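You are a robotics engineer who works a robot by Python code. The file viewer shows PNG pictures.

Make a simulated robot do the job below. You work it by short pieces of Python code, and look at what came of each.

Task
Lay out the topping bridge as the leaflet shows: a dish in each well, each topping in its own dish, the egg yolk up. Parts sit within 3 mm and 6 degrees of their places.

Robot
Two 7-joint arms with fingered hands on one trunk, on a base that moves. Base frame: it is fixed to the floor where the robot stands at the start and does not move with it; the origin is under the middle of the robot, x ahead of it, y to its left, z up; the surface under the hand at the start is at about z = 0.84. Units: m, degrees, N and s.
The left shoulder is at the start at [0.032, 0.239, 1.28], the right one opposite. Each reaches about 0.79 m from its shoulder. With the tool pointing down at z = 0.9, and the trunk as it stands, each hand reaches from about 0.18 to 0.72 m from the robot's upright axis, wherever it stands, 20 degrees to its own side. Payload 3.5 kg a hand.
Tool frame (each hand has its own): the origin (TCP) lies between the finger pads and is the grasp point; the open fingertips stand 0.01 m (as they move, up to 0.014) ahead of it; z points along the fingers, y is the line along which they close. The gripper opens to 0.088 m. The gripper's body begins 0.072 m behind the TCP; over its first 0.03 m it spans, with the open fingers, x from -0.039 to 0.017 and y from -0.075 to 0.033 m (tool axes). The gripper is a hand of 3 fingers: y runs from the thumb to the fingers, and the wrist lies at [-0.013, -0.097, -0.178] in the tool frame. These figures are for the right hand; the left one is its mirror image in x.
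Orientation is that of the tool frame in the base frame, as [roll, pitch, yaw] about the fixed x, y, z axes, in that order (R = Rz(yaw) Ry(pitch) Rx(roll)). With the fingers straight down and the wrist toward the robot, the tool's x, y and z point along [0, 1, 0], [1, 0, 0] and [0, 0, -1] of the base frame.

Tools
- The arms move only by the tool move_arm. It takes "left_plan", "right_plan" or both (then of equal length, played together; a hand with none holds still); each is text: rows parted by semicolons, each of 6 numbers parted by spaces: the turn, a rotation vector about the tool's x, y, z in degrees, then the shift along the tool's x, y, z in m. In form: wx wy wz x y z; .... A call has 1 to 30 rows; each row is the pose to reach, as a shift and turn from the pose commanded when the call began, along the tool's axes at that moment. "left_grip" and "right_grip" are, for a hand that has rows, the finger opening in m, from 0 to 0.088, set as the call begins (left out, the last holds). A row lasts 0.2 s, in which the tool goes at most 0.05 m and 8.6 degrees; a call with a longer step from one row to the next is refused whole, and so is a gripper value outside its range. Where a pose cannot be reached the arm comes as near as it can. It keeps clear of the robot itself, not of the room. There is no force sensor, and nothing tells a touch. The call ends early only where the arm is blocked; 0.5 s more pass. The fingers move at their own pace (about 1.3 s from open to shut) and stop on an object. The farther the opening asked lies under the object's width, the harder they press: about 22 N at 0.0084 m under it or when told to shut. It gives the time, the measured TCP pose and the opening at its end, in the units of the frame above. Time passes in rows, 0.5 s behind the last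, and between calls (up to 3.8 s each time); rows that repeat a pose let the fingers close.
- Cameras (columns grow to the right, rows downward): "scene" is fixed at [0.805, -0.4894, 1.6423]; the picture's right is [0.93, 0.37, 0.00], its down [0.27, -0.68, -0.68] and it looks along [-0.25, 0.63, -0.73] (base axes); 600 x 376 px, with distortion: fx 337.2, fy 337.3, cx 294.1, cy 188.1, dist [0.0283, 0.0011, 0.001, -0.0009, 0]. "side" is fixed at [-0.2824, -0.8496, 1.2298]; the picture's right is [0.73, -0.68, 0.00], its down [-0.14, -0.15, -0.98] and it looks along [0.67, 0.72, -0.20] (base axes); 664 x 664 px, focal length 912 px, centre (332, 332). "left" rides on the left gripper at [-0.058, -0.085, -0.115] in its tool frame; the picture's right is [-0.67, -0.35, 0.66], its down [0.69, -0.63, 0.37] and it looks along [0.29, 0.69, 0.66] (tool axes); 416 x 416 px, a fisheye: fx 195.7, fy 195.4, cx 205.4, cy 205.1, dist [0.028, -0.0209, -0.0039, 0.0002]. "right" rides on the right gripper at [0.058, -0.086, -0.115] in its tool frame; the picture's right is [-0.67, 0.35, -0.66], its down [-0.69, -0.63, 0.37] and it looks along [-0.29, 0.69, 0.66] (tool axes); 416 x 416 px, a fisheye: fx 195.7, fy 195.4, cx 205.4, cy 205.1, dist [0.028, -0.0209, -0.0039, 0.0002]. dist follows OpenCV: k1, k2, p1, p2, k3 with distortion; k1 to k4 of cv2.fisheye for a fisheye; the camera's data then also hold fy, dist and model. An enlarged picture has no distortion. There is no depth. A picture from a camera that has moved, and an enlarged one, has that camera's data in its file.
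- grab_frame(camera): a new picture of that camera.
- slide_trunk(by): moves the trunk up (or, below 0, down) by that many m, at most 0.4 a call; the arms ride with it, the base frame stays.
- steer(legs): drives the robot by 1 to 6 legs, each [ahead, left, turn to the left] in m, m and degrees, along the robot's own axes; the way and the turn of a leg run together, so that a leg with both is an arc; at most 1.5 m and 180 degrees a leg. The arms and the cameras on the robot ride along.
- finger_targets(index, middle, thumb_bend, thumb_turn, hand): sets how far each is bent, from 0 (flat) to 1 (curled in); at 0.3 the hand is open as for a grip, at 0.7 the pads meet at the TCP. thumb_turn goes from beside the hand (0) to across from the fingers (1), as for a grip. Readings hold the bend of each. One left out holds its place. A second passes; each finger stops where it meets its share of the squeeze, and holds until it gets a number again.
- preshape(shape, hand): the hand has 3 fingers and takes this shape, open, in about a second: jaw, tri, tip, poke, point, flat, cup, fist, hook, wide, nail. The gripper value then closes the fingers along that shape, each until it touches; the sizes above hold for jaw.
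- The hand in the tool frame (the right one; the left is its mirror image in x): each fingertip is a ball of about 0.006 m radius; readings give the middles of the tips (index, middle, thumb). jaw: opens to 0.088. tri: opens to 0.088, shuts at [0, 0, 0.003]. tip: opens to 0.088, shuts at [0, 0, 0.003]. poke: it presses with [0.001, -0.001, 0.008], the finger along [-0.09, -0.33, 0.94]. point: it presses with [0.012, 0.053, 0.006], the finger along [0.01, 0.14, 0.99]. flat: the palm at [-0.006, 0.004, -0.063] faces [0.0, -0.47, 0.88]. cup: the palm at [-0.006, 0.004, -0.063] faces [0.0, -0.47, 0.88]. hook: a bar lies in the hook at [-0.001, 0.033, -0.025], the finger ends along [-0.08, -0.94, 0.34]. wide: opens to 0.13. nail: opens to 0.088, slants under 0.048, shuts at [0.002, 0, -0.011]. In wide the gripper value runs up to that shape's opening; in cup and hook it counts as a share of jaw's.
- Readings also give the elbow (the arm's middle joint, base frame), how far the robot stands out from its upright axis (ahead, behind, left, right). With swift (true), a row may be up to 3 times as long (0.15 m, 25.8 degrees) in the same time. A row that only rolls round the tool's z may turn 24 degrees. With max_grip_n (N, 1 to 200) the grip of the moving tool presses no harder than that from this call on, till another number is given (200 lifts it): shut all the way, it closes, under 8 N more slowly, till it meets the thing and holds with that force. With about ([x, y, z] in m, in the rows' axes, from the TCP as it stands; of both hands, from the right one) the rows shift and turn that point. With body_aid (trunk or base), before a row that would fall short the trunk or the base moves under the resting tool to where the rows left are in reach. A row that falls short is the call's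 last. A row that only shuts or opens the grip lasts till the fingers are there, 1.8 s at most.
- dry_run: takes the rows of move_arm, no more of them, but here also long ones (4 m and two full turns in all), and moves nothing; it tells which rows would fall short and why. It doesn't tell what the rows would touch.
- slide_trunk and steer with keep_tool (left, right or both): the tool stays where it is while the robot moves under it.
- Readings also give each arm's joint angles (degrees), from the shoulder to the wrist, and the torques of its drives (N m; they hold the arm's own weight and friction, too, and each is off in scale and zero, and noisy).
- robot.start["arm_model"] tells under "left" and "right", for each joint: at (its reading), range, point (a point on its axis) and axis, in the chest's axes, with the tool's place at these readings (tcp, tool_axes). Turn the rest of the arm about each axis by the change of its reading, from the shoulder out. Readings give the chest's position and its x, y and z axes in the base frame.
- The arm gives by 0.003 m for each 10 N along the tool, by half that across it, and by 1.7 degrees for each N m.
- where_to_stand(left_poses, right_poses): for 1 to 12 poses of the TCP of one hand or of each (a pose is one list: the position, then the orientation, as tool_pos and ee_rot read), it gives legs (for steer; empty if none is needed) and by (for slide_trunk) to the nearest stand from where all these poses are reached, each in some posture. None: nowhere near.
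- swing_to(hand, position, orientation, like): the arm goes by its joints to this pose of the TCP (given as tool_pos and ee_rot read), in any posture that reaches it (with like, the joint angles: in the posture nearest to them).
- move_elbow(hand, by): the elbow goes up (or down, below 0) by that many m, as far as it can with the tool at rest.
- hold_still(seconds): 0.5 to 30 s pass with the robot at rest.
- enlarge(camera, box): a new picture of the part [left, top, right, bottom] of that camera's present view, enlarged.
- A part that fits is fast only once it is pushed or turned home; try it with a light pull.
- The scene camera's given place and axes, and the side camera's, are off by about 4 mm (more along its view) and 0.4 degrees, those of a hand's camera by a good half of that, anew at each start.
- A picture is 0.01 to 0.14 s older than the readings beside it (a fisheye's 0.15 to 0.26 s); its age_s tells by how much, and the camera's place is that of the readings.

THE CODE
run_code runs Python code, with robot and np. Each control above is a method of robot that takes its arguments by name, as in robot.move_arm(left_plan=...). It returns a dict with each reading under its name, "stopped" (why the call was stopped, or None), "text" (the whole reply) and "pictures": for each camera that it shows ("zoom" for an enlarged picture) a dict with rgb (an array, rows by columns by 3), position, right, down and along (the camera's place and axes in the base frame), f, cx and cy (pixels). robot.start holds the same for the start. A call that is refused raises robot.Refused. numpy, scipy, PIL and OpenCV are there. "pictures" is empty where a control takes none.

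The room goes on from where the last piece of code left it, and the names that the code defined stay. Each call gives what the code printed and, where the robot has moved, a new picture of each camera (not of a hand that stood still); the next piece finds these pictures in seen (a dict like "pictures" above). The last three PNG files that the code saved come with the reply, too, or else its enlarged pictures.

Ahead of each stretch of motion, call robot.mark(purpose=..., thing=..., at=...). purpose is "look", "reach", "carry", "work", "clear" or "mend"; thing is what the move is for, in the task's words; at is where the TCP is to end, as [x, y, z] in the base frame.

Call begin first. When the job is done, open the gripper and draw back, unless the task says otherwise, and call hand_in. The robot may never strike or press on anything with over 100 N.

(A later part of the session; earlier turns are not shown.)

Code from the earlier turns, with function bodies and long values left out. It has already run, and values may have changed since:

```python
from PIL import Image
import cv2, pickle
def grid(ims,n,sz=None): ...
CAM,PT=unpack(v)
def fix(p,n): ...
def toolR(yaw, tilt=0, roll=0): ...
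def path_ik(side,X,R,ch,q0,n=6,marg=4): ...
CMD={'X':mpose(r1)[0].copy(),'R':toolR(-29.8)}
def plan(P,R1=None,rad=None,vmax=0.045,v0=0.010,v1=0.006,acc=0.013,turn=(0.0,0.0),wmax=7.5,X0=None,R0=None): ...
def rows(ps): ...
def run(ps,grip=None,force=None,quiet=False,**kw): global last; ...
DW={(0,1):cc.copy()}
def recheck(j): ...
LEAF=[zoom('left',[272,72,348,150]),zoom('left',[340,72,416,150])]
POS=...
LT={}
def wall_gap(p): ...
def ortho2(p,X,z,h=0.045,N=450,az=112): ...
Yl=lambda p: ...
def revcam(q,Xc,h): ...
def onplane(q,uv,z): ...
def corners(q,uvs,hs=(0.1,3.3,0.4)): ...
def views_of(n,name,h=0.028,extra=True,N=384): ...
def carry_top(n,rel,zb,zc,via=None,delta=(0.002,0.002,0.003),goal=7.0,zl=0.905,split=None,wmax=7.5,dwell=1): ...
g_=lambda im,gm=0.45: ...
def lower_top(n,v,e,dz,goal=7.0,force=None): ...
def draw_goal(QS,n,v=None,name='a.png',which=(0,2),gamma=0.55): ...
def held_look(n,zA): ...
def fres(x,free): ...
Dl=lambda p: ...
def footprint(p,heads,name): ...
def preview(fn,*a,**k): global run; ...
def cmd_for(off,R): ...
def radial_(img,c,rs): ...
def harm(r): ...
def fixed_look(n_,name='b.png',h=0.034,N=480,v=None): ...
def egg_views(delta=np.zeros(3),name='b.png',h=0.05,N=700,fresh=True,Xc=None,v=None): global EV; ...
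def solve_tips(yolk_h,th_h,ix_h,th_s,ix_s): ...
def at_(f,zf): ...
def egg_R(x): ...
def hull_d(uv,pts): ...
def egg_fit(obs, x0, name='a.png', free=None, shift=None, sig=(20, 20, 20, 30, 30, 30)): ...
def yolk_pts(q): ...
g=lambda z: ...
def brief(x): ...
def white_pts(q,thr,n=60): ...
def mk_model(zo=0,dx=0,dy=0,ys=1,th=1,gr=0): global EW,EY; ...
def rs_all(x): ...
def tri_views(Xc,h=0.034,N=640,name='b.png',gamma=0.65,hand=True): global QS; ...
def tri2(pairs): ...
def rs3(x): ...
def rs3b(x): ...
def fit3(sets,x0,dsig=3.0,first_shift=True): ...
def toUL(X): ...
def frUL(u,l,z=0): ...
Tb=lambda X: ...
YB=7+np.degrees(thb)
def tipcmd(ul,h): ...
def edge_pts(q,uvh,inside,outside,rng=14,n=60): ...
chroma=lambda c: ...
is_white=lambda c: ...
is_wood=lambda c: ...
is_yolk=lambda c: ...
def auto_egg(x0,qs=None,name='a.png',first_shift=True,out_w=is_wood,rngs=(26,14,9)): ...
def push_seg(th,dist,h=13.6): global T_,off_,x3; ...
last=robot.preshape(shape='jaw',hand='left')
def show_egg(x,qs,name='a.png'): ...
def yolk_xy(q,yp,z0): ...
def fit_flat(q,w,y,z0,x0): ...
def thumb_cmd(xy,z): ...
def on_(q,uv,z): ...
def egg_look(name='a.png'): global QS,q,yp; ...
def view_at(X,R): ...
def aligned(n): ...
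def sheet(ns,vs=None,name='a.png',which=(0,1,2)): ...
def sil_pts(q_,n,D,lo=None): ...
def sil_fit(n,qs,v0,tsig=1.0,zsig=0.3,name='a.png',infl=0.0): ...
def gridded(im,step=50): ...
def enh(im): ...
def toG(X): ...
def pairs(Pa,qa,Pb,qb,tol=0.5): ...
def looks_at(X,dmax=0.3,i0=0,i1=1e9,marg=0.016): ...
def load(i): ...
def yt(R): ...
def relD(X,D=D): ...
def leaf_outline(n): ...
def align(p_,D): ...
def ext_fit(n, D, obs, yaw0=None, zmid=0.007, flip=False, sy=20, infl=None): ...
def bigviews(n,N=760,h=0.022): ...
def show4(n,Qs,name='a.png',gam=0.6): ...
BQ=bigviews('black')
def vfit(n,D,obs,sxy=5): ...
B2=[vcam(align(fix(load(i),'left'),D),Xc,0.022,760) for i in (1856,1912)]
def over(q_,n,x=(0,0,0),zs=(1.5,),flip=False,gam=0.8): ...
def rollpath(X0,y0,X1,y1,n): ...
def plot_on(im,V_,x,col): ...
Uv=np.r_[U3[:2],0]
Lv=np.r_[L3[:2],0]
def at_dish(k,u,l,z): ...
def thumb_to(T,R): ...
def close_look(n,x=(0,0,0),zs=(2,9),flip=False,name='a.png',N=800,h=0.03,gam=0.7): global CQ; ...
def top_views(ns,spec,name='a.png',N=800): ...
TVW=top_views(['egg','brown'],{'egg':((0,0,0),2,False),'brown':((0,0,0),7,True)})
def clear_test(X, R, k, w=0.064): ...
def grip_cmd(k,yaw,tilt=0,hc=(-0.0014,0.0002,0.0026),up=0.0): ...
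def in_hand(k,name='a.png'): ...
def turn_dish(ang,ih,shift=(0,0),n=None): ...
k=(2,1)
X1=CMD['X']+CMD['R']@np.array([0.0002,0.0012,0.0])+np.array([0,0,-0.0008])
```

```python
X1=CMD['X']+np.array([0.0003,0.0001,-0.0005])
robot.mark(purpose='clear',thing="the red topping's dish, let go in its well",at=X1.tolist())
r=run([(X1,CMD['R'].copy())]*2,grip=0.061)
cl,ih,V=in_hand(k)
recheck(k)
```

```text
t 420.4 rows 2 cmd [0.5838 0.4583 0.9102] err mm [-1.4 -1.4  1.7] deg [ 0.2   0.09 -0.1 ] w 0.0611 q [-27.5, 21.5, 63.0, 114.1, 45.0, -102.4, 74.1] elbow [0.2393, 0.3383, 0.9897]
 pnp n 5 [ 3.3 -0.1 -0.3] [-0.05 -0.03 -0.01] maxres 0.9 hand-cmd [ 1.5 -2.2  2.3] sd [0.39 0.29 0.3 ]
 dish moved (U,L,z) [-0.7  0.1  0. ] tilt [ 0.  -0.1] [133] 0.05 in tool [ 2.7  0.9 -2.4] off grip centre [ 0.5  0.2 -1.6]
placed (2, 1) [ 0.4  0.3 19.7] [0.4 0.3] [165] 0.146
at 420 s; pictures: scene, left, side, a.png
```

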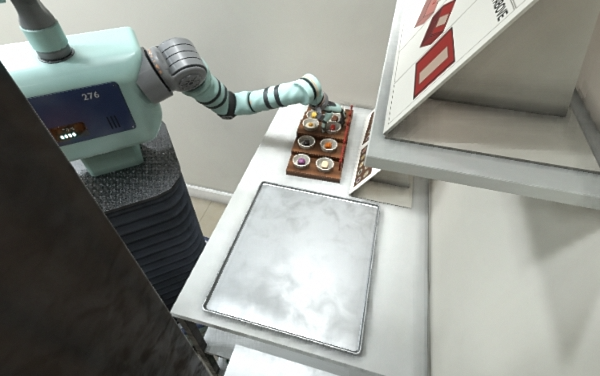

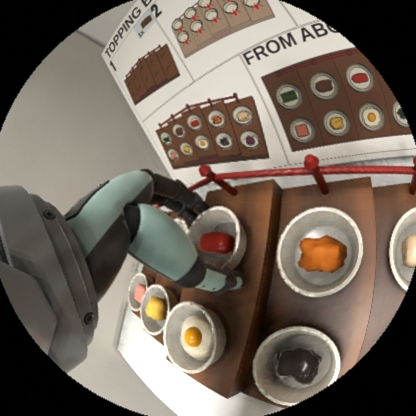

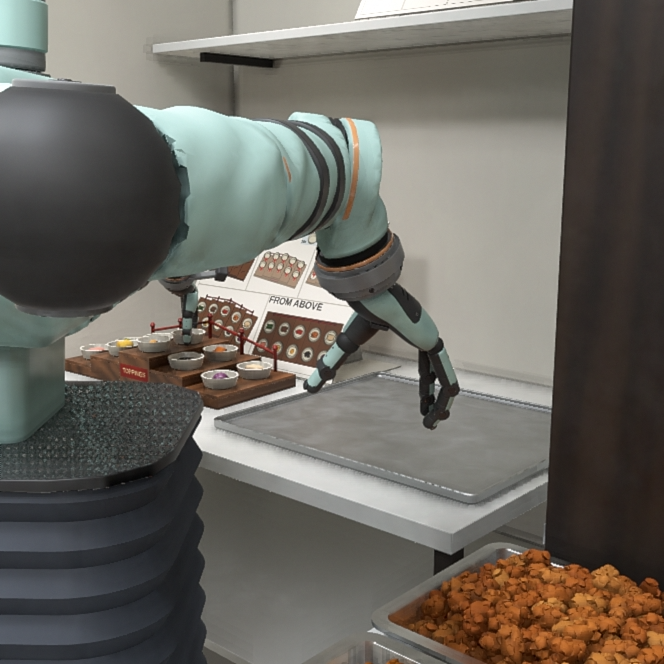

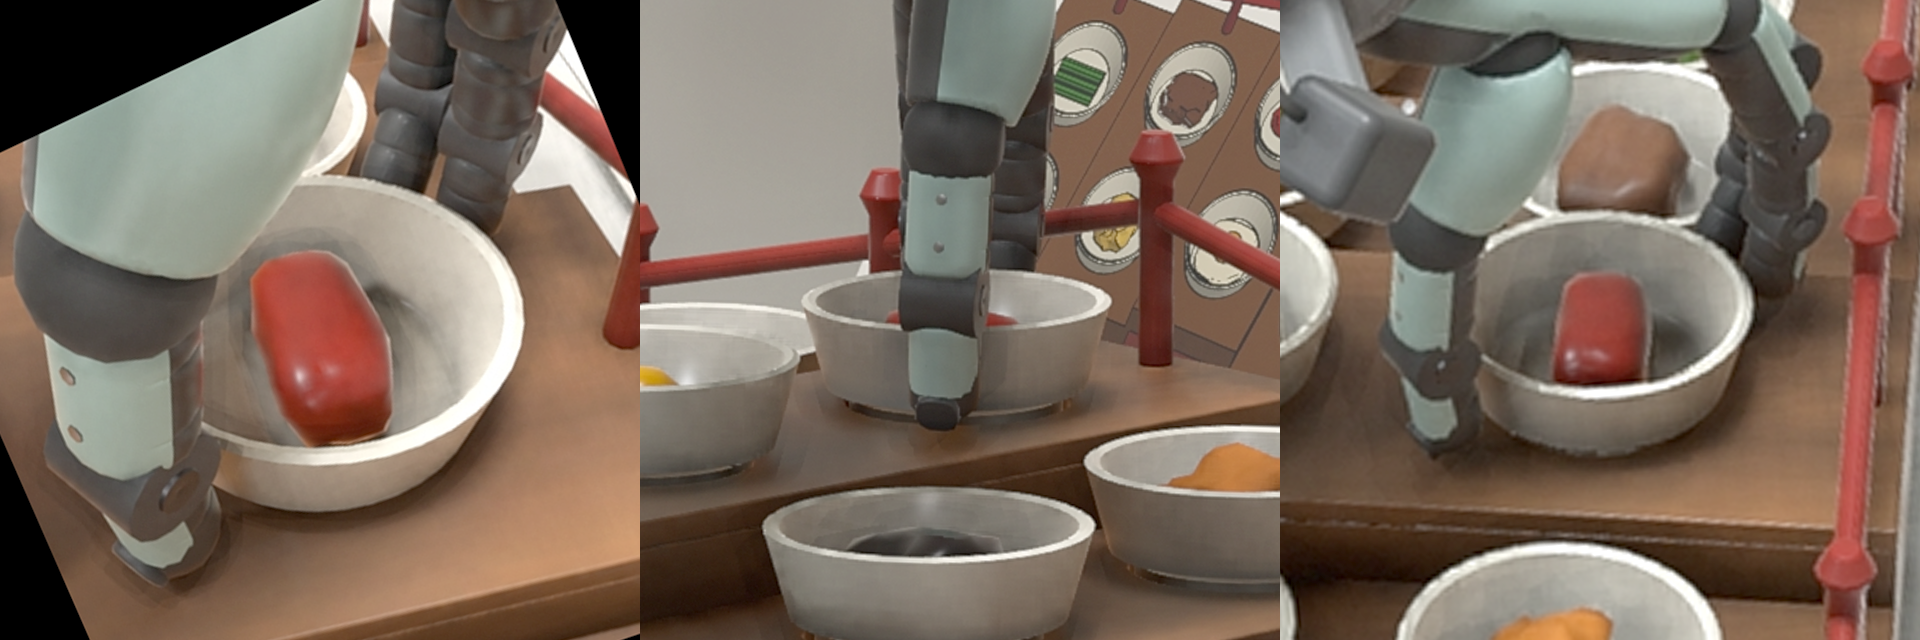

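```python
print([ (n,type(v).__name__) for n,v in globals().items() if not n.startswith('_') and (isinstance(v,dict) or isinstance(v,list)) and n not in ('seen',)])
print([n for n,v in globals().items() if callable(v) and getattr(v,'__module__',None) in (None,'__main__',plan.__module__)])
import os
print(sorted(os.listdir('.'))[-80:])
ims=[gridded(cv2.resize(g_(LT[n],0.7),(400,400),interpolation=cv2.INTER_CUBIC)) for n in ['green','brown','red','orange','tan','pink','yellow','egg','black','purple']]
Image.fromarray(grid(ims,5)).save('a.png')
```

```text
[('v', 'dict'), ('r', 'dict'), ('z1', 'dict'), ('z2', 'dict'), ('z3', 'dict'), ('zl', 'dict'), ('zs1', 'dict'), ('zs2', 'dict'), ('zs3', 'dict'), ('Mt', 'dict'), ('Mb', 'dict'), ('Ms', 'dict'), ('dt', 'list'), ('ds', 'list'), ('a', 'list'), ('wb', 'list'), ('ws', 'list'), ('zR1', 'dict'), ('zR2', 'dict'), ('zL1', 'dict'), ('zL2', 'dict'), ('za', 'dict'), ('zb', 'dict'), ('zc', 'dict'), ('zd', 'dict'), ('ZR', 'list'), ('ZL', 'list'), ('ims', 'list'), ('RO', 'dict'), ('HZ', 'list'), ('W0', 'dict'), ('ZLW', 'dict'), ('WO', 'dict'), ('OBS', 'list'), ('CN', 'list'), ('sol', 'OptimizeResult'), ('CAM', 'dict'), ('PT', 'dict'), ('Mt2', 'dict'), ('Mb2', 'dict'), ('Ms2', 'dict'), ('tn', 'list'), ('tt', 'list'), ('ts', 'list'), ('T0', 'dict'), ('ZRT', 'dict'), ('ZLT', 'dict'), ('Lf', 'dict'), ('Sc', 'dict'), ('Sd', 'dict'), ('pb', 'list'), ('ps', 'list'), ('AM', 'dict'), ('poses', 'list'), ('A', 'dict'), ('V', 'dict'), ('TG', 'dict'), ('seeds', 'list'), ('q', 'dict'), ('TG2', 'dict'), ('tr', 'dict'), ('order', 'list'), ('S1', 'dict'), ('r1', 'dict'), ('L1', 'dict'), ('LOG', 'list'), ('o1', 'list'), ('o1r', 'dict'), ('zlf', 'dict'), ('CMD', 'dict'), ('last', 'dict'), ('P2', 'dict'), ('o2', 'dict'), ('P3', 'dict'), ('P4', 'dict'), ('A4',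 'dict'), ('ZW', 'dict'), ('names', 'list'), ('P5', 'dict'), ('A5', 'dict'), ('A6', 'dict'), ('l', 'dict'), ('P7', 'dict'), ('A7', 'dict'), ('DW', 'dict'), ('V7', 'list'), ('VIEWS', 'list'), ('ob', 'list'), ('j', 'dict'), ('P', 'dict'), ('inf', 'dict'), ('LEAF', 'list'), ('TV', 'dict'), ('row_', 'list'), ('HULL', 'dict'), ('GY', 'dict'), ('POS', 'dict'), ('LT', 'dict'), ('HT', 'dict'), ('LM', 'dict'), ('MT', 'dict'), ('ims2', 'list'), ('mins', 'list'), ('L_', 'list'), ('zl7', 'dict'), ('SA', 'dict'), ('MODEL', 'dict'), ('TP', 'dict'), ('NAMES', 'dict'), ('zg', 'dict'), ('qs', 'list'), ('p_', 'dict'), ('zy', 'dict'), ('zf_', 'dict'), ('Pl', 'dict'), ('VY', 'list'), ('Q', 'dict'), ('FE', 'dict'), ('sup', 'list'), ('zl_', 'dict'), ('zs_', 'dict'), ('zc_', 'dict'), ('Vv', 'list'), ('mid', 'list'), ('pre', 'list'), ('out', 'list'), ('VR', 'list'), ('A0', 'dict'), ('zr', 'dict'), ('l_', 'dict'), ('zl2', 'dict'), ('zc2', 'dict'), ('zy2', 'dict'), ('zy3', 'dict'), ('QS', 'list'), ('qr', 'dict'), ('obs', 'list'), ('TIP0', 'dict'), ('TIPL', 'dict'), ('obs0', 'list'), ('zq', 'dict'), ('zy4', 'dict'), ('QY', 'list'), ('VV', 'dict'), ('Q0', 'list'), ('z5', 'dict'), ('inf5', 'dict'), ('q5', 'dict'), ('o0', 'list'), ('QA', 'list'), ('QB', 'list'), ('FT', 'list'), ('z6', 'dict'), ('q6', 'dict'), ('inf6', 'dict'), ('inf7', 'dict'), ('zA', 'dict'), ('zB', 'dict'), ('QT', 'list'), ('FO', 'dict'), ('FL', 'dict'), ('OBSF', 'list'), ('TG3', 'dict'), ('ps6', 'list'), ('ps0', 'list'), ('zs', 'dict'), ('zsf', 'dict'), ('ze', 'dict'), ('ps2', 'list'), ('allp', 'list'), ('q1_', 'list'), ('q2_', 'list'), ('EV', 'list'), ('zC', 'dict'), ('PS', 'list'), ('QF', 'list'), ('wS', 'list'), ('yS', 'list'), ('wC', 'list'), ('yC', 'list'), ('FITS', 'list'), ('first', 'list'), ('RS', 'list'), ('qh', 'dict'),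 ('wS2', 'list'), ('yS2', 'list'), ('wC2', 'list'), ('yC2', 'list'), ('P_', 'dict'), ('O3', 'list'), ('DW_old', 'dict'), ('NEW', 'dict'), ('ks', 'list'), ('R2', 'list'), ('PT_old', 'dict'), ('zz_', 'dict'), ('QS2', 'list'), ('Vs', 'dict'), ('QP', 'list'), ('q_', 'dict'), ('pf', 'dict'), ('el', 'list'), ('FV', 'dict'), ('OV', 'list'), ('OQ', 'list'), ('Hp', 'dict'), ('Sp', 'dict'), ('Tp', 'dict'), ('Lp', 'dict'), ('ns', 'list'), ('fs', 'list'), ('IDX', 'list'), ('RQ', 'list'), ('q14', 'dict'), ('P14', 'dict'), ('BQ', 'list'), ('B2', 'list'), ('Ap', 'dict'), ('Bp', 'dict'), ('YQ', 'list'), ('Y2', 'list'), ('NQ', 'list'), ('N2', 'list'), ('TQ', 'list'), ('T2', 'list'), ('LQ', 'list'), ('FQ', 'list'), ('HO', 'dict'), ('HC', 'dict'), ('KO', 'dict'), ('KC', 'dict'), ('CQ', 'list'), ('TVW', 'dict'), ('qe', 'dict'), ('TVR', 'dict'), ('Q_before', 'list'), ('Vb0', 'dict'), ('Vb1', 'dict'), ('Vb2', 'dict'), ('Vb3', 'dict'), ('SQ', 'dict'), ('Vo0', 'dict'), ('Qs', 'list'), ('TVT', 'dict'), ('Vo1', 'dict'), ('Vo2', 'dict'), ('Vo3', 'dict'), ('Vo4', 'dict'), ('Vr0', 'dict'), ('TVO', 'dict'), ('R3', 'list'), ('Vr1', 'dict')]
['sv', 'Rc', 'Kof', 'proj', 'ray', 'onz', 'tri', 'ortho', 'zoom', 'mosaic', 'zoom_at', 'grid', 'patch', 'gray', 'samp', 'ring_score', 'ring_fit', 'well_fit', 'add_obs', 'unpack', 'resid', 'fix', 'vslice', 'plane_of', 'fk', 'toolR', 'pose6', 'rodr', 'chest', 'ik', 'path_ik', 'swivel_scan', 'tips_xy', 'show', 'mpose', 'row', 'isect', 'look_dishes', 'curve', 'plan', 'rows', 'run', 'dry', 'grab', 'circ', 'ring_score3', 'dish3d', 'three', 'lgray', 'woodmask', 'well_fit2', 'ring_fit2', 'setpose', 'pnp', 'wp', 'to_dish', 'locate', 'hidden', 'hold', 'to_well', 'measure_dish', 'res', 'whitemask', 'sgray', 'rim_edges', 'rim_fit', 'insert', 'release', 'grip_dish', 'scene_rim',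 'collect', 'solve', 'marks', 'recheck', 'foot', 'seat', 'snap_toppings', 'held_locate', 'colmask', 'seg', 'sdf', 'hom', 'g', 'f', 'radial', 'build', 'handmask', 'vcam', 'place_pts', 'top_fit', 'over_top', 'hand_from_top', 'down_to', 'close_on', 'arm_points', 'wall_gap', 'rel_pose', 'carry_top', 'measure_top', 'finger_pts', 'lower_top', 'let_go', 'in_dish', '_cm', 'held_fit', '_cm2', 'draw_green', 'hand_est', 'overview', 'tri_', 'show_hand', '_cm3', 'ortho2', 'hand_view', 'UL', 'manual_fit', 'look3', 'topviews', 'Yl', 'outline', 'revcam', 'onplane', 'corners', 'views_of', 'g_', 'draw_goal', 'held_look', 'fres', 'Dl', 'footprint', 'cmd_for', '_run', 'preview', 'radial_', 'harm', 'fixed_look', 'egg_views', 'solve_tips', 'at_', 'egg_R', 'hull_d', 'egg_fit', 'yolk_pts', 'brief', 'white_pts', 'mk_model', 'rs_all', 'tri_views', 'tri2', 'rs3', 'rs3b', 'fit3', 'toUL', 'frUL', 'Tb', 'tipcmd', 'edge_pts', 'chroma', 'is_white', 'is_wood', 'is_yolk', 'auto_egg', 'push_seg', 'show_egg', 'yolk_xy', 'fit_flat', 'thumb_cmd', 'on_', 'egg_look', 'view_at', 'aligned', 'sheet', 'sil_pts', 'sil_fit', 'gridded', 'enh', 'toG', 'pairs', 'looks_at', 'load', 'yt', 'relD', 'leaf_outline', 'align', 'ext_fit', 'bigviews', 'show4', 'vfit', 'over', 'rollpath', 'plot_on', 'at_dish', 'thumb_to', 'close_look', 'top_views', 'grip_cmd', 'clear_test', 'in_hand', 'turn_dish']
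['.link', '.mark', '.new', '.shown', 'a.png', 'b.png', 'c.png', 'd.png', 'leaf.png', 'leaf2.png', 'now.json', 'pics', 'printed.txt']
at 420 s; pictures: a.png
```

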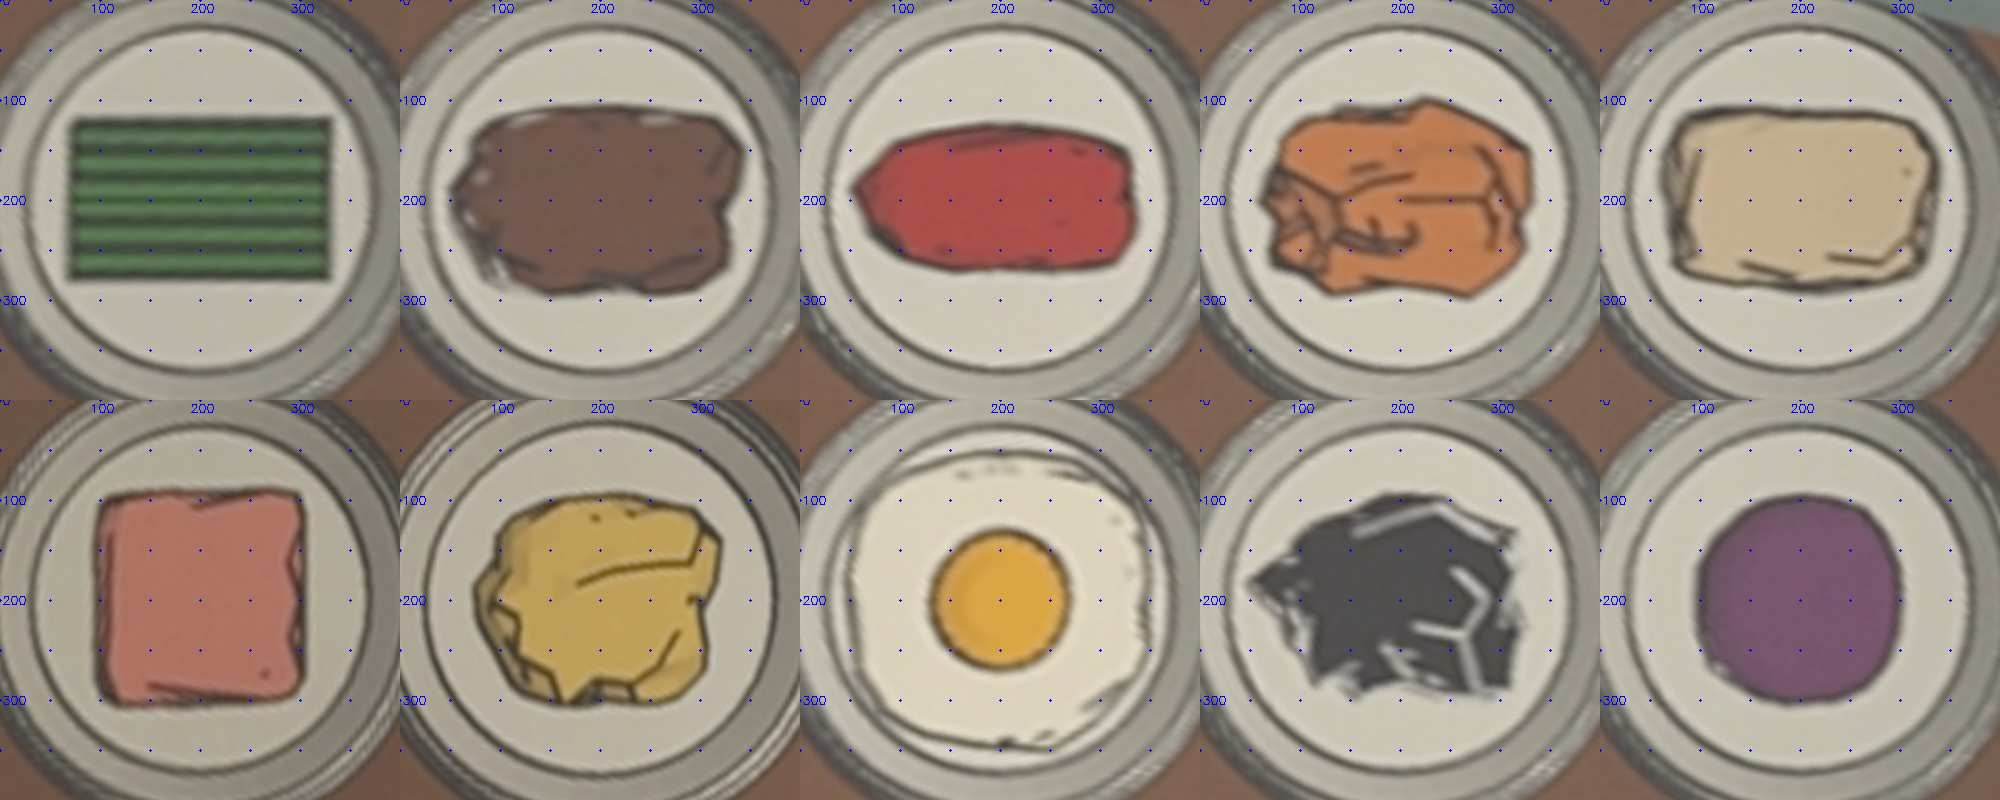

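```python
n='brown'; D_=DW[POS[n]]; N=600
ims=[]
cands=[TVW['brown']]+list(BQ)+list(B2)
for q_ in cands:
    d=q_['position']-D_; print('az',np.degrees(np.arctan2(d[1],d[0])).round(),'el',np.degrees(np.arctan2(d[2],np.hypot(*d[:2]))).round(),np.linalg.norm(d).round(3),q_['rgb'].shape)
    ims.append(g_(ortho2(q_,D_,D_[2]-0.0153+0.004,h=0.025,N=N,az=YB),0.7))
ims=ims[:5]+[cv2.resize(g_(LT[n],0.7),(N,N),interpolation=cv2.INTER_CUBIC)]
Image.fromarray(grid(ims,3)).save('a.png')
```

```text
az -157.0 el 60.0 0.151 (416, 416, 3)
az -140.0 el 49.0 0.311 (760, 760, 3)
az -77.0 el 35.0 1.28 (760, 760, 3)
az -122.0 el 12.0 1.659 (760, 760, 3)
az -152.0 el 40.0 0.216 (760, 760, 3)
az -121.0 el 20.0 0.311 (760, 760, 3)
at 420 s; pictures: a.png
```

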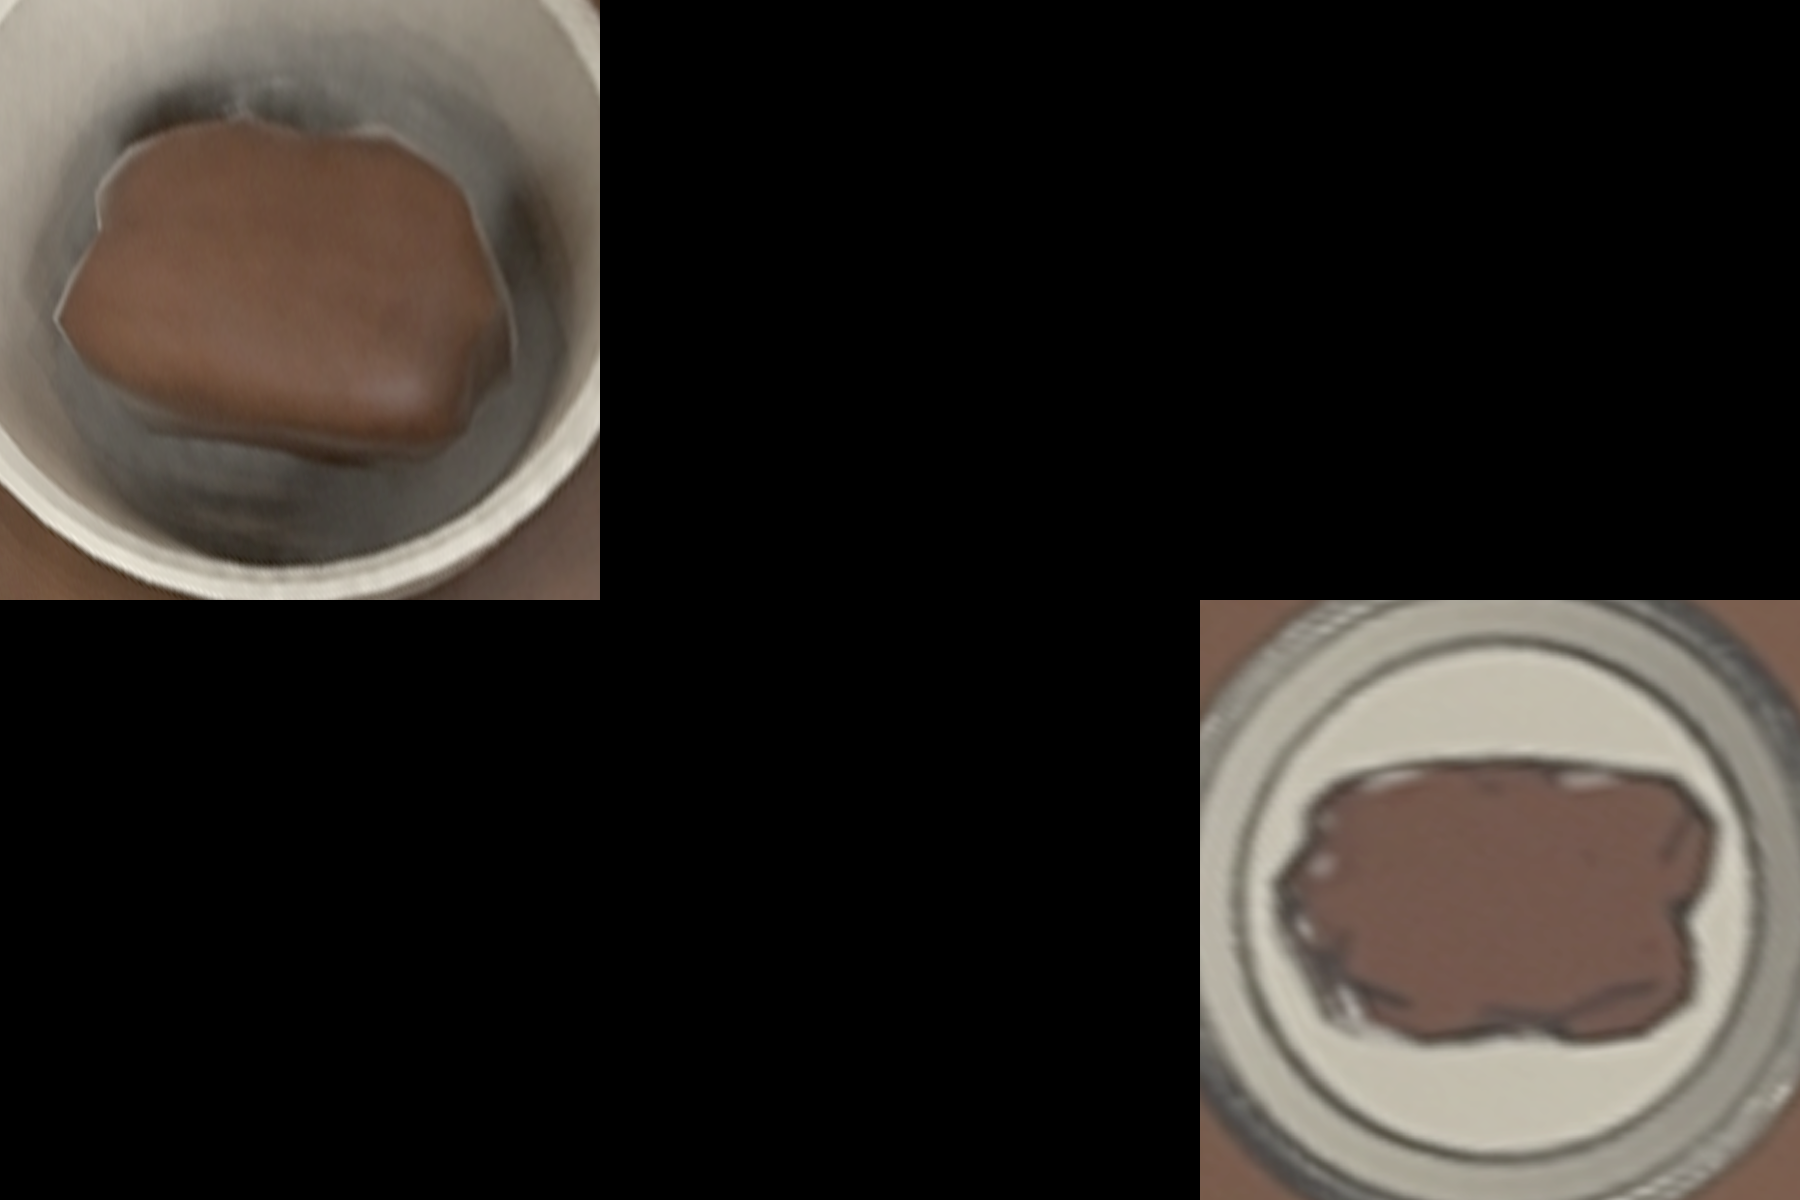

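```python
k=(3,1)
print(DW[k],PT[('w',k)])
for yaw in range(-180,180,6):
    X=DW[k]+np.array([-0.0008,-0.0008,-0.0034])
    R_=toolR(yaw,3)
    Xg=DW[k]+np.array([0.0005,0.0003,-0.0034])-np.r_[(R_@np.array([0.0013,0,0]))[:2],0]
    c1=clear_test(Xg,R_,k,0.060); c0=clear_test(Xg,R_,k,0.051)
    print(yaw,c1,min(c1.values()),'| closed',min(c0.values()))
```

```text
[0.5722 0.5342 0.8968] [0.5724 0.5357 0.8771]
-180 {'rail': 2.1, 'post': 1.9, 'dishes': 1.2, 'steps': 3.6} 1.2 | closed 3.7
-174 {'rail': 1.9, 'post': 1.2, 'dishes': 1.6, 'steps': 3.6} 1.2 | closed 3.5
-168 {'rail': 2.0, 'post': 1.4, 'dishes': 2.5, 'steps': 3.6} 1.4 | closed 3.7
-162 {'rail': 2.4, 'post': 2.8, 'dishes': 4.1, 'steps': 3.6} 2.4 | closed 3.8
-156 {'rail': 3.3, 'post': 5.6, 'dishes': 6.0, 'steps': 3.6} 3.3 | closed 3.8
-150 {'rail': 4.7, 'post': 9.2, 'dishes': 6.4, 'steps': 3.6} 3.6 | closed 3.8
-144 {'rail': 6.5, 'post': 13.2, 'dishes': 7.4, 'steps': 3.6} 3.6 | closed 3.8
-138 {'rail': 8.7, 'post': 17.4, 'dishes': 9.1, 'steps': 2.7} 2.7 | closed 3.8
-132 {'rail': 11.3, 'post': 21.7, 'dishes': 11.4, 'steps': 0.2} 0.2 | closed 2.1
-126 {'rail': 14.3, 'post': 25.7, 'dishes': 10.2, 'steps': -1.9} -1.9 | closed 0.1
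-120 {'rail': 17.5, 'post': 29.5, 'dishes': 5.9, 'steps': -3.4} -3.4 | closed -1.6
-114 {'rail': 21.0, 'post': 33.3, 'dishes': 2.0, 'steps': -5.1} -5.1 | closed -2.7
-108 {'rail': 24.7, 'post': 37.0, 'dishes': -1.2, 'steps': -6.5} -6.5 | closed -3.2
-102 {'rail': 28.5, 'post': 40.6, 'dishes': -3.6, 'steps': -6.5} -6.5 | closed -3.7
-96 {'rail': 32.4, 'post': 44.2, 'dishes': -4.8, 'steps': -6.5} -6.5 | closed -4.1
-90 {'rail': 36.5, 'post': 46.2, 'dishes': -4.7, 'steps': -6.5} -6.5 | closed -4.2
-84 {'rail': 35.3, 'post': 42.3, 'dishes': -4.0, 'steps': -6.5} -6.5 | closed -3.8
-78 {'rail': 30.5, 'post': 38.9, 'dishes': -3.0, 'steps': -6.5} -6.5 | closed -3.2
-72 {'rail': 25.7, 'post': 36.3, 'dishes': -0.9, 'steps': -6.1} -6.1 | closed -2.9
-66 {'rail': 21.2, 'post': 34.6, 'dishes': 2.1, 'steps': -6.1} -6.1 | closed -2.1
-60 {'rail': 16.9, 'post': 33.9, 'dishes': 3.0, 'steps': -5.7} -5.7 | closed -1.8
-54 {'rail': 13.0, 'post': 32.2, 'dishes': 4.1, 'steps': -4.9} -4.9 | closed -1.2
-48 {'rail': 9.4, 'post': 27.7, 'dishes': 5.9, 'steps': -3.7} -3.7 | closed -0.2
-42 {'rail': 6.3, 'post': 22.9, 'dishes': 8.3, 'steps': -2.1} -2.1 | closed 1.0
-36 {'rail': 3.7, 'post': 18.0, 'dishes': 11.3, 'steps': -0.2} -0.2 | closed 2.6
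-30 {'rail': 1.6, 'post': 13.0, 'dishes': 14.7, 'steps': 2.1} 1.6 | closed 3.8
-24 {'rail': -0.4, 'post': 8.0, 'dishes': 12.2, 'steps': 3.6} -0.4 | closed 2.2
-18 {'rail': -2.0, 'post': 3.1, 'dishes': 9.3, 'steps': 3.6} -2.0 | closed 0.9
-12 {'rail': -2.9, 'post': -1.8, 'dishes': 7.0, 'steps': 3.6} -2.9 | closed -0.9
-6 {'rail': -3.0, 'post': -5.9, 'dishes': 5.4, 'steps': 3.6} -5.9 | closed -3.9
0 {'rail': -2.5, 'post': -6.7, 'dishes': 4.5, 'steps': 3.6} -6.7 | closed -4.0
6 {'rail': -1.9, 'post': -6.1, 'dishes': 4.4, 'steps': 3.6} -6.1 | closed -3.4
12 {'rail': -1.0, 'post': -3.5, 'dishes': 4.6, 'steps': 3.6} -3.5 | closed -1.5
18 {'rail': 0.3, 'post': 0.8, 'dishes': 5.3, 'steps': 3.6} 0.3 | closed 2.1
24 {'rail': 1.5, 'post': 2.2, 'dishes': 6.9, 'steps': 3.6} 1.5 | closed 3.8
30 {'rail': 3.3, 'post': 2.3, 'dishes': 9.1, 'steps': 3.6} 2.3 | closed 3.8
36 {'rail': 5.5, 'post': 3.9, 'dishes': 11.9, 'steps': 3.6} 3.6 | closed 3.8
42 {'rail': 6.3, 'post': 6.6, 'dishes': 15.2, 'steps': 3.6} 3.6 | closed 3.8
48 {'rail': 7.6, 'post': 9.9, 'dishes': 18.7, 'steps': 3.6} 3.6 | closed 3.8
54 {'rail': 9.3, 'post': 13.6, 'dishes': 16.9, 'steps': 1.4} 1.4 | closed 3.7
60 {'rail': 11.4, 'post': 17.6, 'dishes': 13.0, 'steps': -0.9} -0.9 | closed 1.8
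66 {'rail': 13.9, 'post': 21.6, 'dishes': 9.4, 'steps': -2.9} -2.9 | closed 0.1
72 {'rail': 16.7, 'post': 25.6, 'dishes': 6.2, 'steps': -4.5} -4.5 | closed -1.3
78 {'rail': 19.9, 'post': 29.6, 'dishes': 3.5, 'steps': -5.7} -5.7 | closed -2.4
84 {'rail': 23.3, 'post': 33.6, 'dishes': 1.6, 'steps': -6.6} -6.6 | closed -3.1
90 {'rail': 26.9, 'post': 37.5, 'dishes': 0.4, 'steps': -6.8} -6.8 | closed -3.5
96 {'rail': 30.7, 'post': 41.2, 'dishes': 0.3, 'steps': -6.8} -6.8 | closed -3.4
102 {'rail': 34.6, 'post': 44.9, 'dishes': 0.4, 'steps': -6.8} -6.8 | closed -3.3
108 {'rail': 33.8, 'post': 46.0, 'dishes': 1.3, 'steps': -6.5} -6.5 | closed -3.0
114 {'rail': 29.8, 'post': 42.6, 'dishes': 3.0, 'steps': -5.7} -5.7 | closed -2.2
120 {'rail': 25.9, 'post': 39.0, 'dishes': 5.4, 'steps': -4.5} -4.5 | closed -1.1
126 {'rail': 22.2, 'post': 35.3, 'dishes': 8.5, 'steps': -2.9} -2.9 | closed 0.3
132 {'rail': 18.7, 'post': 31.6, 'dishes': 12.0, 'steps': -0.9} -0.9 | closed 1.9
138 {'rail': 15.5, 'post': 27.8, 'dishes': 15.8, 'steps': 1.4} 1.4 | closed 3.7
144 {'rail': 12.5, 'post': 24.0, 'dishes': 12.8, 'steps': 3.6} 3.6 | closed 3.8
150 {'rail': 9.8, 'post': 20.0, 'dishes': 9.0, 'steps': 3.6} 3.6 | closed 3.8
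156 {'rail': 7.5, 'post': 15.8, 'dishes': 5.7, 'steps': 3.6} 3.6 | closed 3.8
162 {'rail': 5.5, 'post': 11.6, 'dishes': 3.3, 'steps': 3.6} 3.3 | closed 3.8
168 {'rail': 4.0, 'post': 7.7, 'dishes': 1.8, 'steps': 3.6} 1.8 | closed 3.8
174 {'rail': 2.8, 'post': 4.3, 'dishes': 1.2, 'steps': 3.6} 1.2 | closed 3.5
at 420 s; pictures: none, as the robot has not moved
```

```python
print(LEAF if len(str(LEAF))<800 else str(LEAF)[:800])
z1_=robot.enlarge(camera='scene',box=[230,60,440,230])['pictures']['zoom']
z2_=robot.enlarge(camera='side',box=[40,180,440,460])['pictures']['zoom']
Image.fromarray(cv2.resize(z1_['rgb'],None,fx=2,fy=2,interpolation=cv2.INTER_CUBIC)).save('a.png'); Image.fromarray(cv2.resize(z2_['rgb'],None,fx=1.6,fy=1.6,interpolation=cv2.INTER_CUBIC)).save('b.png')
```

```text
[{'position': array([0.5764, 0.3482, 1.0372]), 'right': array([ 0.3109, -0.6872, -0.6565]), 'down': array([-0.9295, -0.0755, -0.361 ]), 'along': array([ 0.1984,  0.7225, -0.6623]), 'f': 547.5, 'cx': -198.7, 'cy': 577.3, 'age_s': 0.196, 'rgb': array([[[228, 222, 208],
        [229, 223, 209],
        [229, 221, 209],
        ...,
        [ 94,  63,  48],
        [ 92,  61,  46],
        [ 95,  62,  48]],

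       [[228, 222, 208],
        [228, 222, 208],
        [230, 222, 210],
        ...,
        [ 93,  62,  47],
        [ 94,  62,  47],
        [ 94,  63,  47]],

       [[229, 223, 209],
        [228, 221, 208],
        [230, 223, 210],
        ...,
        [ 93,  62,  47],
        [ 93,  63,  47],
        [ 93,  63,  47]],

       ...,

       [[190, 183, 171],
        [191, 183, 172],
at 420 s; pictures: a.png, b.png
```

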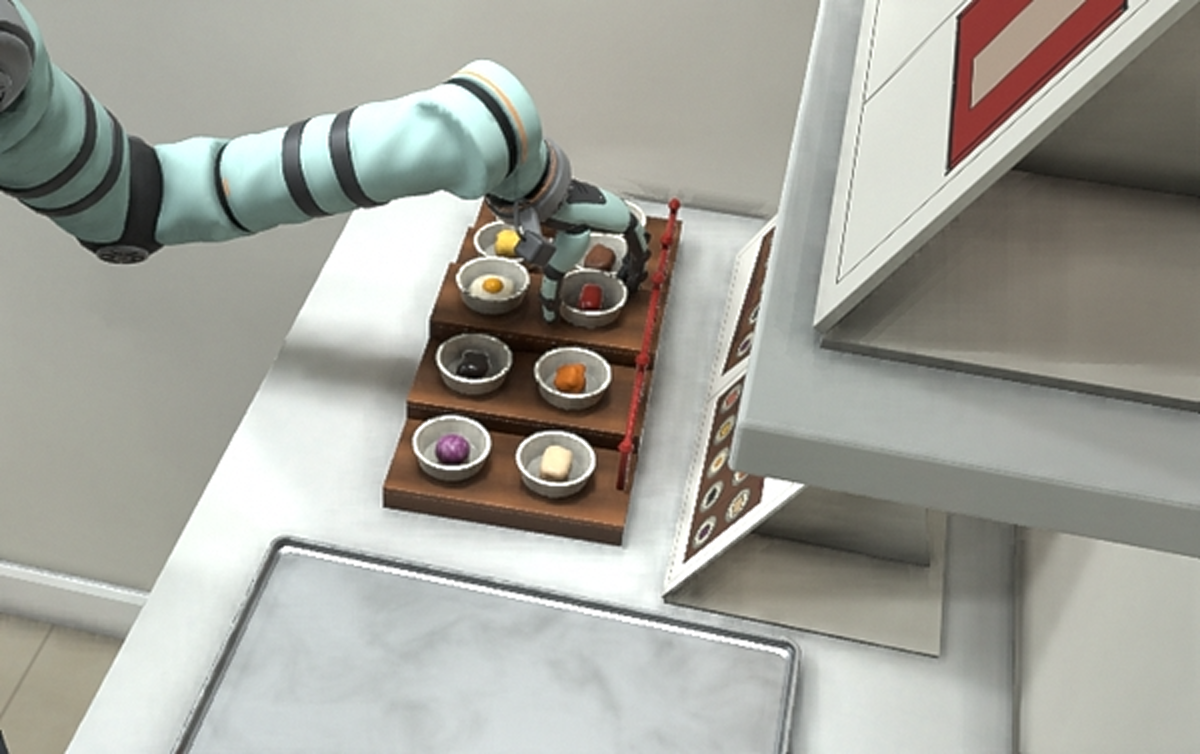

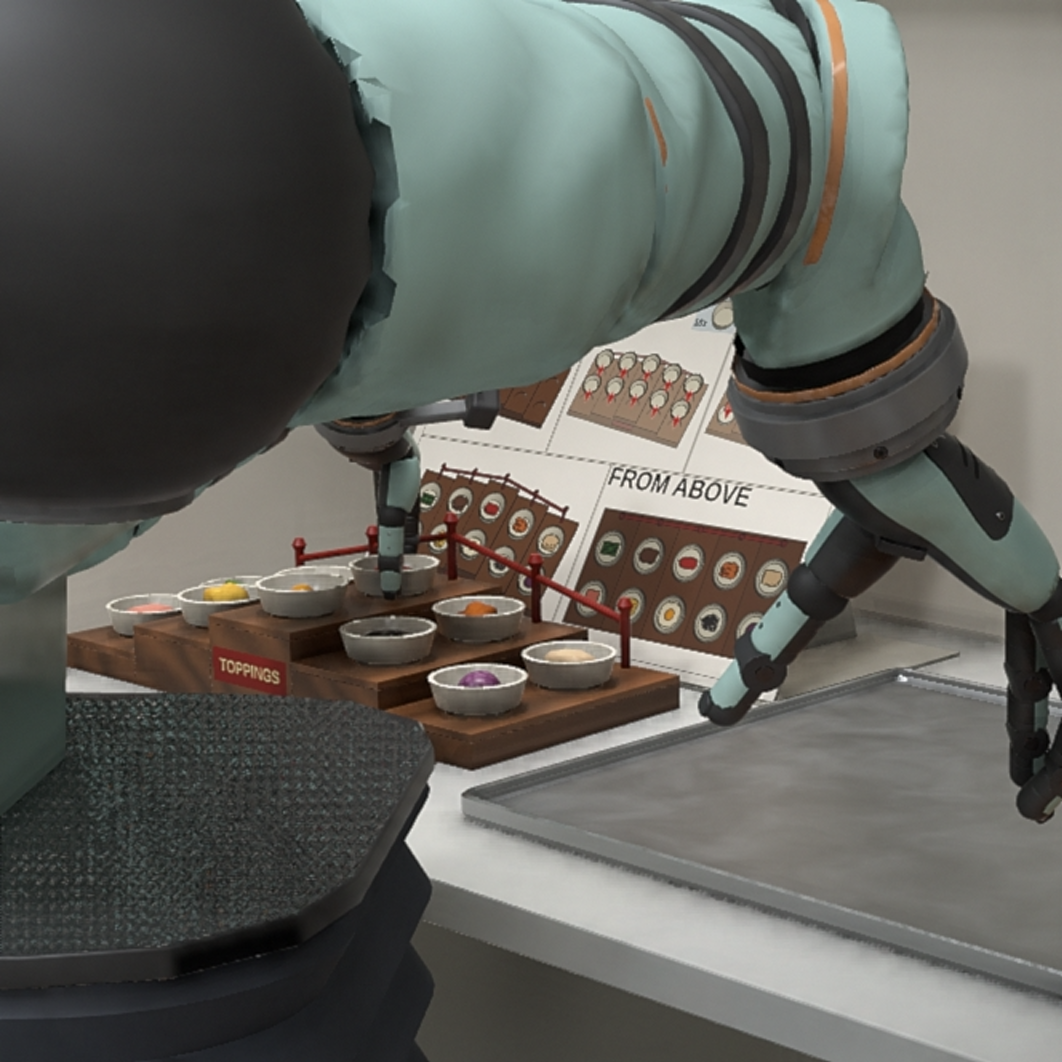

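```python
k=(3,1); ch=(np.array(last['chest position']),np.array(last['chest axes']).T); q0=np.array(last['left_joint angles'])
Xh=DW[k]+[0,0,0.05]
qa,e,p=path_ik('left',Xh,toolR(45,3),ch,q0)
def UL3(p): d=p-DW[k]; return np.array([d@Uv,d@Lv,p[2]]).round(3)
for sgn in (1,-1):
    q=qa.copy()
    for yaw in range(45,45+sgn*200,sgn*15):
        q,e,p=path_ik('left',Xh,toolR(yaw,3),ch,q,n=3)
        print(yaw,round(e*1e3,1),q.round(),'elbow',p[3].round(2),'j6',UL3(p[5]),'j7',UL3(p[6]),wall_gap(p))
for tgt in (150,-35,-140):
    ps=[(CMD['X']+[0,0,0.04],CMD['R']),(Xh,toolR(45,3))]+[(Xh,toolR(y,3)) for y in np.linspace(45,tgt,11)[1:]]+[(DW[k]-[0,0,0.0034],toolR(tgt,3))]
    try: print(tgt,robot.dry_run(left_plan=rows(ps))['text'][:700])
    except Exception as ex: print(tgt,ex)
```

```text
45 0.0 [-36.  28.  72. 104.  57. -92.  58.] elbow [0.23 0.39 1.03] j6 [-0.092 -0.053  1.119] j7 [-0.064 -0.032  1.077] [0.277, 0.246, 0.229, 0.207]
60 0.0 [ -31.   29.   71.  105.   50. -104.   76.] elbow [0.25 0.37 1.02] j6 [-0.076 -0.076  1.119] j7 [-0.054 -0.048  1.077] [0.29, 0.263, 0.251, 0.223]
75 0.0 [ -24.   30.   71.  103.   45. -117.   91.] elbow [0.28 0.36 1.01] j6 [-0.053 -0.093  1.119] j7 [-0.04  -0.06   1.077] [0.31, 0.283, 0.268, 0.235]
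90 0.0 [ -16.   31.   73.  100.   40. -130.  105.] elbow [0.32 0.34 0.99] j6 [-0.028 -0.103  1.119] j7 [-0.023 -0.068  1.077] [0.336, 0.306, 0.278, 0.243]
105 0.0 [  -7.   33.   76.   94.   33. -140.  116.] elbow [0.36 0.31 0.99] j6 [ 0.    -0.107  1.119] j7 [-0.004 -0.072  1.077] [0.365, 0.328, 0.282, 0.246]
120 0.0 [   1.   36.   79.   86.   25. -147.  127.] elbow [0.4  0.29 1.  ] j6 [ 0.028 -0.103  1.119] j7 [ 0.014 -0.07   1.077] [0.39, 0.347, 0.278, 0.245]
135 0.0 [   9.   40.   84.   77.   18. -152.  138.] elbow [0.43 0.28 1.01] j6 [ 0.053 -0.093  1.119] j7 [ 0.032 -0.064  1.077] [0.409, 0.359, 0.267, 0.238]
150 0.0 [  15.   45.   90.   67.   10. -155.  151.] elbow [0.46 0.27 1.04] j6 [ 0.076 -0.076  1.119] j7 [ 0.048 -0.054  1.077] [0.419, 0.364, 0.249, 0.228]
165 0.0 [  21.   52.   99.   55.    2. -157.  165.] elbow [0.49 0.28 1.07] j6 [ 0.093 -0.053  1.119] j7 [ 0.06  -0.04   1.077] [0.419, 0.36, 0.227, 0.213]
180 0.1 [  32.   64.  123.   41.  -36. -141.  168.] elbow [0.52 0.29 1.13] j6 [ 0.103 -0.028  1.119] j7 [ 0.068 -0.023  1.077] [0.415, 0.356, 0.201, 0.196]
195 22.3 [  44.   72.  143.   46.  -70. -127.  168.] elbow [0.53 0.28 1.17] j6 [ 0.086 -0.015  1.127] j7 [ 0.052 -0.016  1.083] [0.424, 0.358, 0.188, 0.19]
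210 54.7 [  53.   73.  143.   58.  -75. -120.  168.] elbow [0.54 0.27 1.19] j6 [ 0.054 -0.008  1.137] j7 [ 0.025 -0.015  1.091] [0.438, 0.363, 0.181, 0.189]
225 87.0 [  56.   75.  143.   67.  -72. -118.  168.] elbow [0.55 0.26 1.23] j6 [ 0.022 -0.009  1.149] j7 [-0.001 -0.02   1.1  ] [0.446, 0.365, 0.183, 0.194]
240 115.3 [  65.   78.  143.   76.  -76. -109.  168.] elbow [0.54 0.27 1.27] j6 [-0.019  0.     1.15 ] j7 [-0.034 -0.015  1.099] [0.432, 0.349, 0.174, 0.19]
45 0.0 [-36.  28.  72. 104.  57. -92.  58.] elbow [0.23 0.39 1.03] j6 [-0.092 -0.053  1.119] j7 [-0.064 -0.032  1.077] [0.277, 0.246, 0.229, 0.207]
30 0.0 [-40.  28.  72. 101.  67. -82.  38.] elbow [0.21 0.39 1.05] j6 [-0.103 -0.028  1.119] j7 [-0.07  -0.015  1.077] [0.266, 0.23, 0.203, 0.189]
15 0.0 [-42.  29.  73.  96.  79. -78.  17.] elbow [0.21 0.4  1.06] j6 [-0.107 -0.     1.119] j7 [-0.072  0.004  1.077] [0.257, 0.214, 0.175, 0.17]
0 0.0 [-43.  32.  74.  89.  94. -79.  -3.] elbow [0.22 0.41 1.07] j6 [-0.103  0.028  1.119] j7 [-0.068  0.023  1.077] [0.251, 0.201, 0.147, 0.152]
-15 0.0 [-42.  36.  75.  80. 107. -86. -20.] elbow [0.24 0.42 1.08] j6 [-0.093  0.053  1.119] j7 [-0.06   0.039  1.077] [0.246, 0.19, 0.121, 0.135]
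-30 0.0 [-41.  41.  75.  70. 118. -96. -34.] elbow [0.26 0.42 1.09] j6 [-0.076  0.076  1.119] j7 [-0.048  0.054  1.077] [0.242, 0.181, 0.098, 0.12]
-45 0.0 [ -40.   48.   74.   59.  128. -109.  -45.] elbow [0.29 0.43 1.11] j6 [-0.053  0.092  1.119] j7 [-0.032  0.064  1.077] [0.241, 0.175, 0.081, 0.109]
-60 0.0 [ -37.   55.   71.   46.  136. -122.  -54.] elbow [0.33 0.43 1.12] j6 [-0.028  0.103  1.119] j7 [-0.015  0.07   1.077] [0.246, 0.176, 0.07, 0.103]
-75 0.2 [ -32.   64.   67.   29.  142. -137.  -64.] elbow [0.37 0.42 1.15] j6 [-0.     0.107  1.119] j7 [0.004 0.072 1.077] [0.262, 0.187, 0.066, 0.102]
-90 6.5 [ -22.   73.   72.   11.  131. -152.  -74.] elbow [0.42 0.4  1.17] j6 [0.022 0.097 1.122] j7 [0.018 0.063 1.079] [0.288, 0.212, 0.075, 0.11]
-105 14.3 [ -20.   75.   56.   11.  144. -160.  -80.] elbow [0.43 0.39 1.17] j6 [0.041 0.08  1.125] j7 [0.028 0.049 1.082] [0.298, 0.221, 0.092, 0.124]
-120 24.8 [ -23.   77.   36.   16.  160. -160.  -90.] elbow [0.46 0.37 1.18] j6 [0.068 0.053 1.134] j7 [0.048 0.028 1.09 ] [0.322, 0.242, 0.119, 0.145]
-135 17.5 [  -9.   80.   11.    6.  160. -160. -110.] elbow [0.45 0.38 1.17] j6 [0.078 0.041 1.126] j7 [0.051 0.022 1.081] [0.317, 0.241, 0.132, 0.151]
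-150 9.8 [  -8.   80.    2.   10.  160. -160. -122.] elbow [0.47 0.36 1.17] j6 [0.094 0.02  1.122] j7 [0.062 0.008 1.079] [0.333, 0.258, 0.152, 0.165]
150 every row is in reach
left fingertips at the last pose, as now bent (base frame): [[0.542, 0.554, 0.893], [0.535, 0.542, 0.894], [0.603, 0.513, 0.89]]
-35 every row is in reach
left fingertips at the last pose, as now bent (base frame): [[0.597, 0.507, 0.893], [0.605, 0.518, 0.894], [0.541, 0.553, 0.891]]
-140 left hand would fall short: row 10, 11, 12, 13 (row 10: the arm is stretched; short by 0.001 m and 18.0 degrees; no clear posture reaches the last pose from here; it does with the base 0.0 m ahead and 0.1 to the left; it does with the tool turned by [19.0, -23.0, 0.0] degrees about the base axes; with body_aid the robot looks for a place from which the rows are in reach)
left fingertips at the last pose, as now bent (base frame): [[0.54, 0.512, 0.893], [0.549, 0.502, 0.894], [0.599, 0.555, 0.891]]
at 420 s; pictures: scene, side
```

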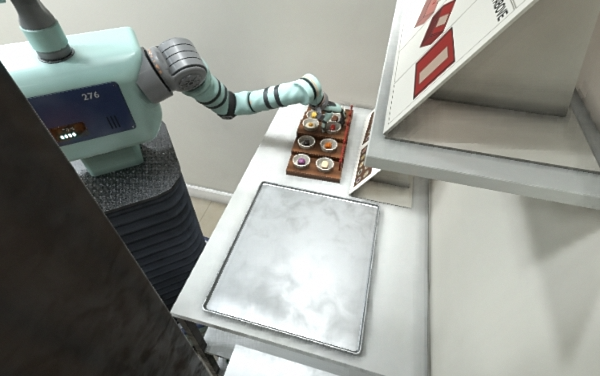

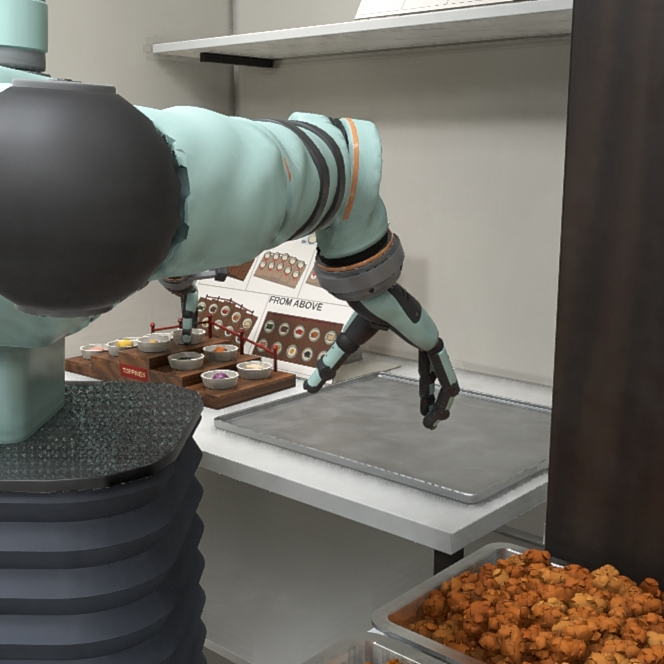

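```python
zs=fix(z1_,'scene'); print(z1_['rgb'].shape)
zt=PT[('w',(0,0))][2]; print('well0 z',zt, {kk:PT[kk] for kk in PT if kk[0]=='w'})
za_=robot.enlarge(camera='scene',box=[335,150,425,215])['pictures']['zoom']
zb_=robot.enlarge(camera='scene',box=[335,95,425,160])['pictures']['zoom']
print(za_['rgb'].shape)
Image.fromarray(np.vstack([gridded(cv2.resize(x['rgb'],None,fx=1.5,fy=1.5,interpolation=cv2.INTER_CUBIC)) for x in (zb_,za_)])).save('a.png')
```

```text
(377, 600, 3)
well0 z 0.8591114790609041 {('w', (0, 0)): array([0.5281, 0.2922, 0.8591]), ('w', (0, 1)): array([0.6056, 0.3032, 0.8591]), ('w', (1, 0)): array([0.5171, 0.3697, 0.8771]), ('w', (1, 1)): array([0.5945, 0.3807, 0.8771]), ('w', (2, 0)): array([0.506 , 0.4471, 0.8952]), ('w', (2, 1)): array([0.5835, 0.4582, 0.8952]), ('w', (3, 0)): array([0.4949, 0.5246, 0.8771]), ('w', (3, 1)): array([0.5724, 0.5357, 0.8771]), ('w', (4, 0)): array([0.4839, 0.6021, 0.8591]), ('w', (4, 1)): array([0.5613, 0.6131, 0.8591])}
(377, 600, 3)
at 420 s; pictures: a.png
```

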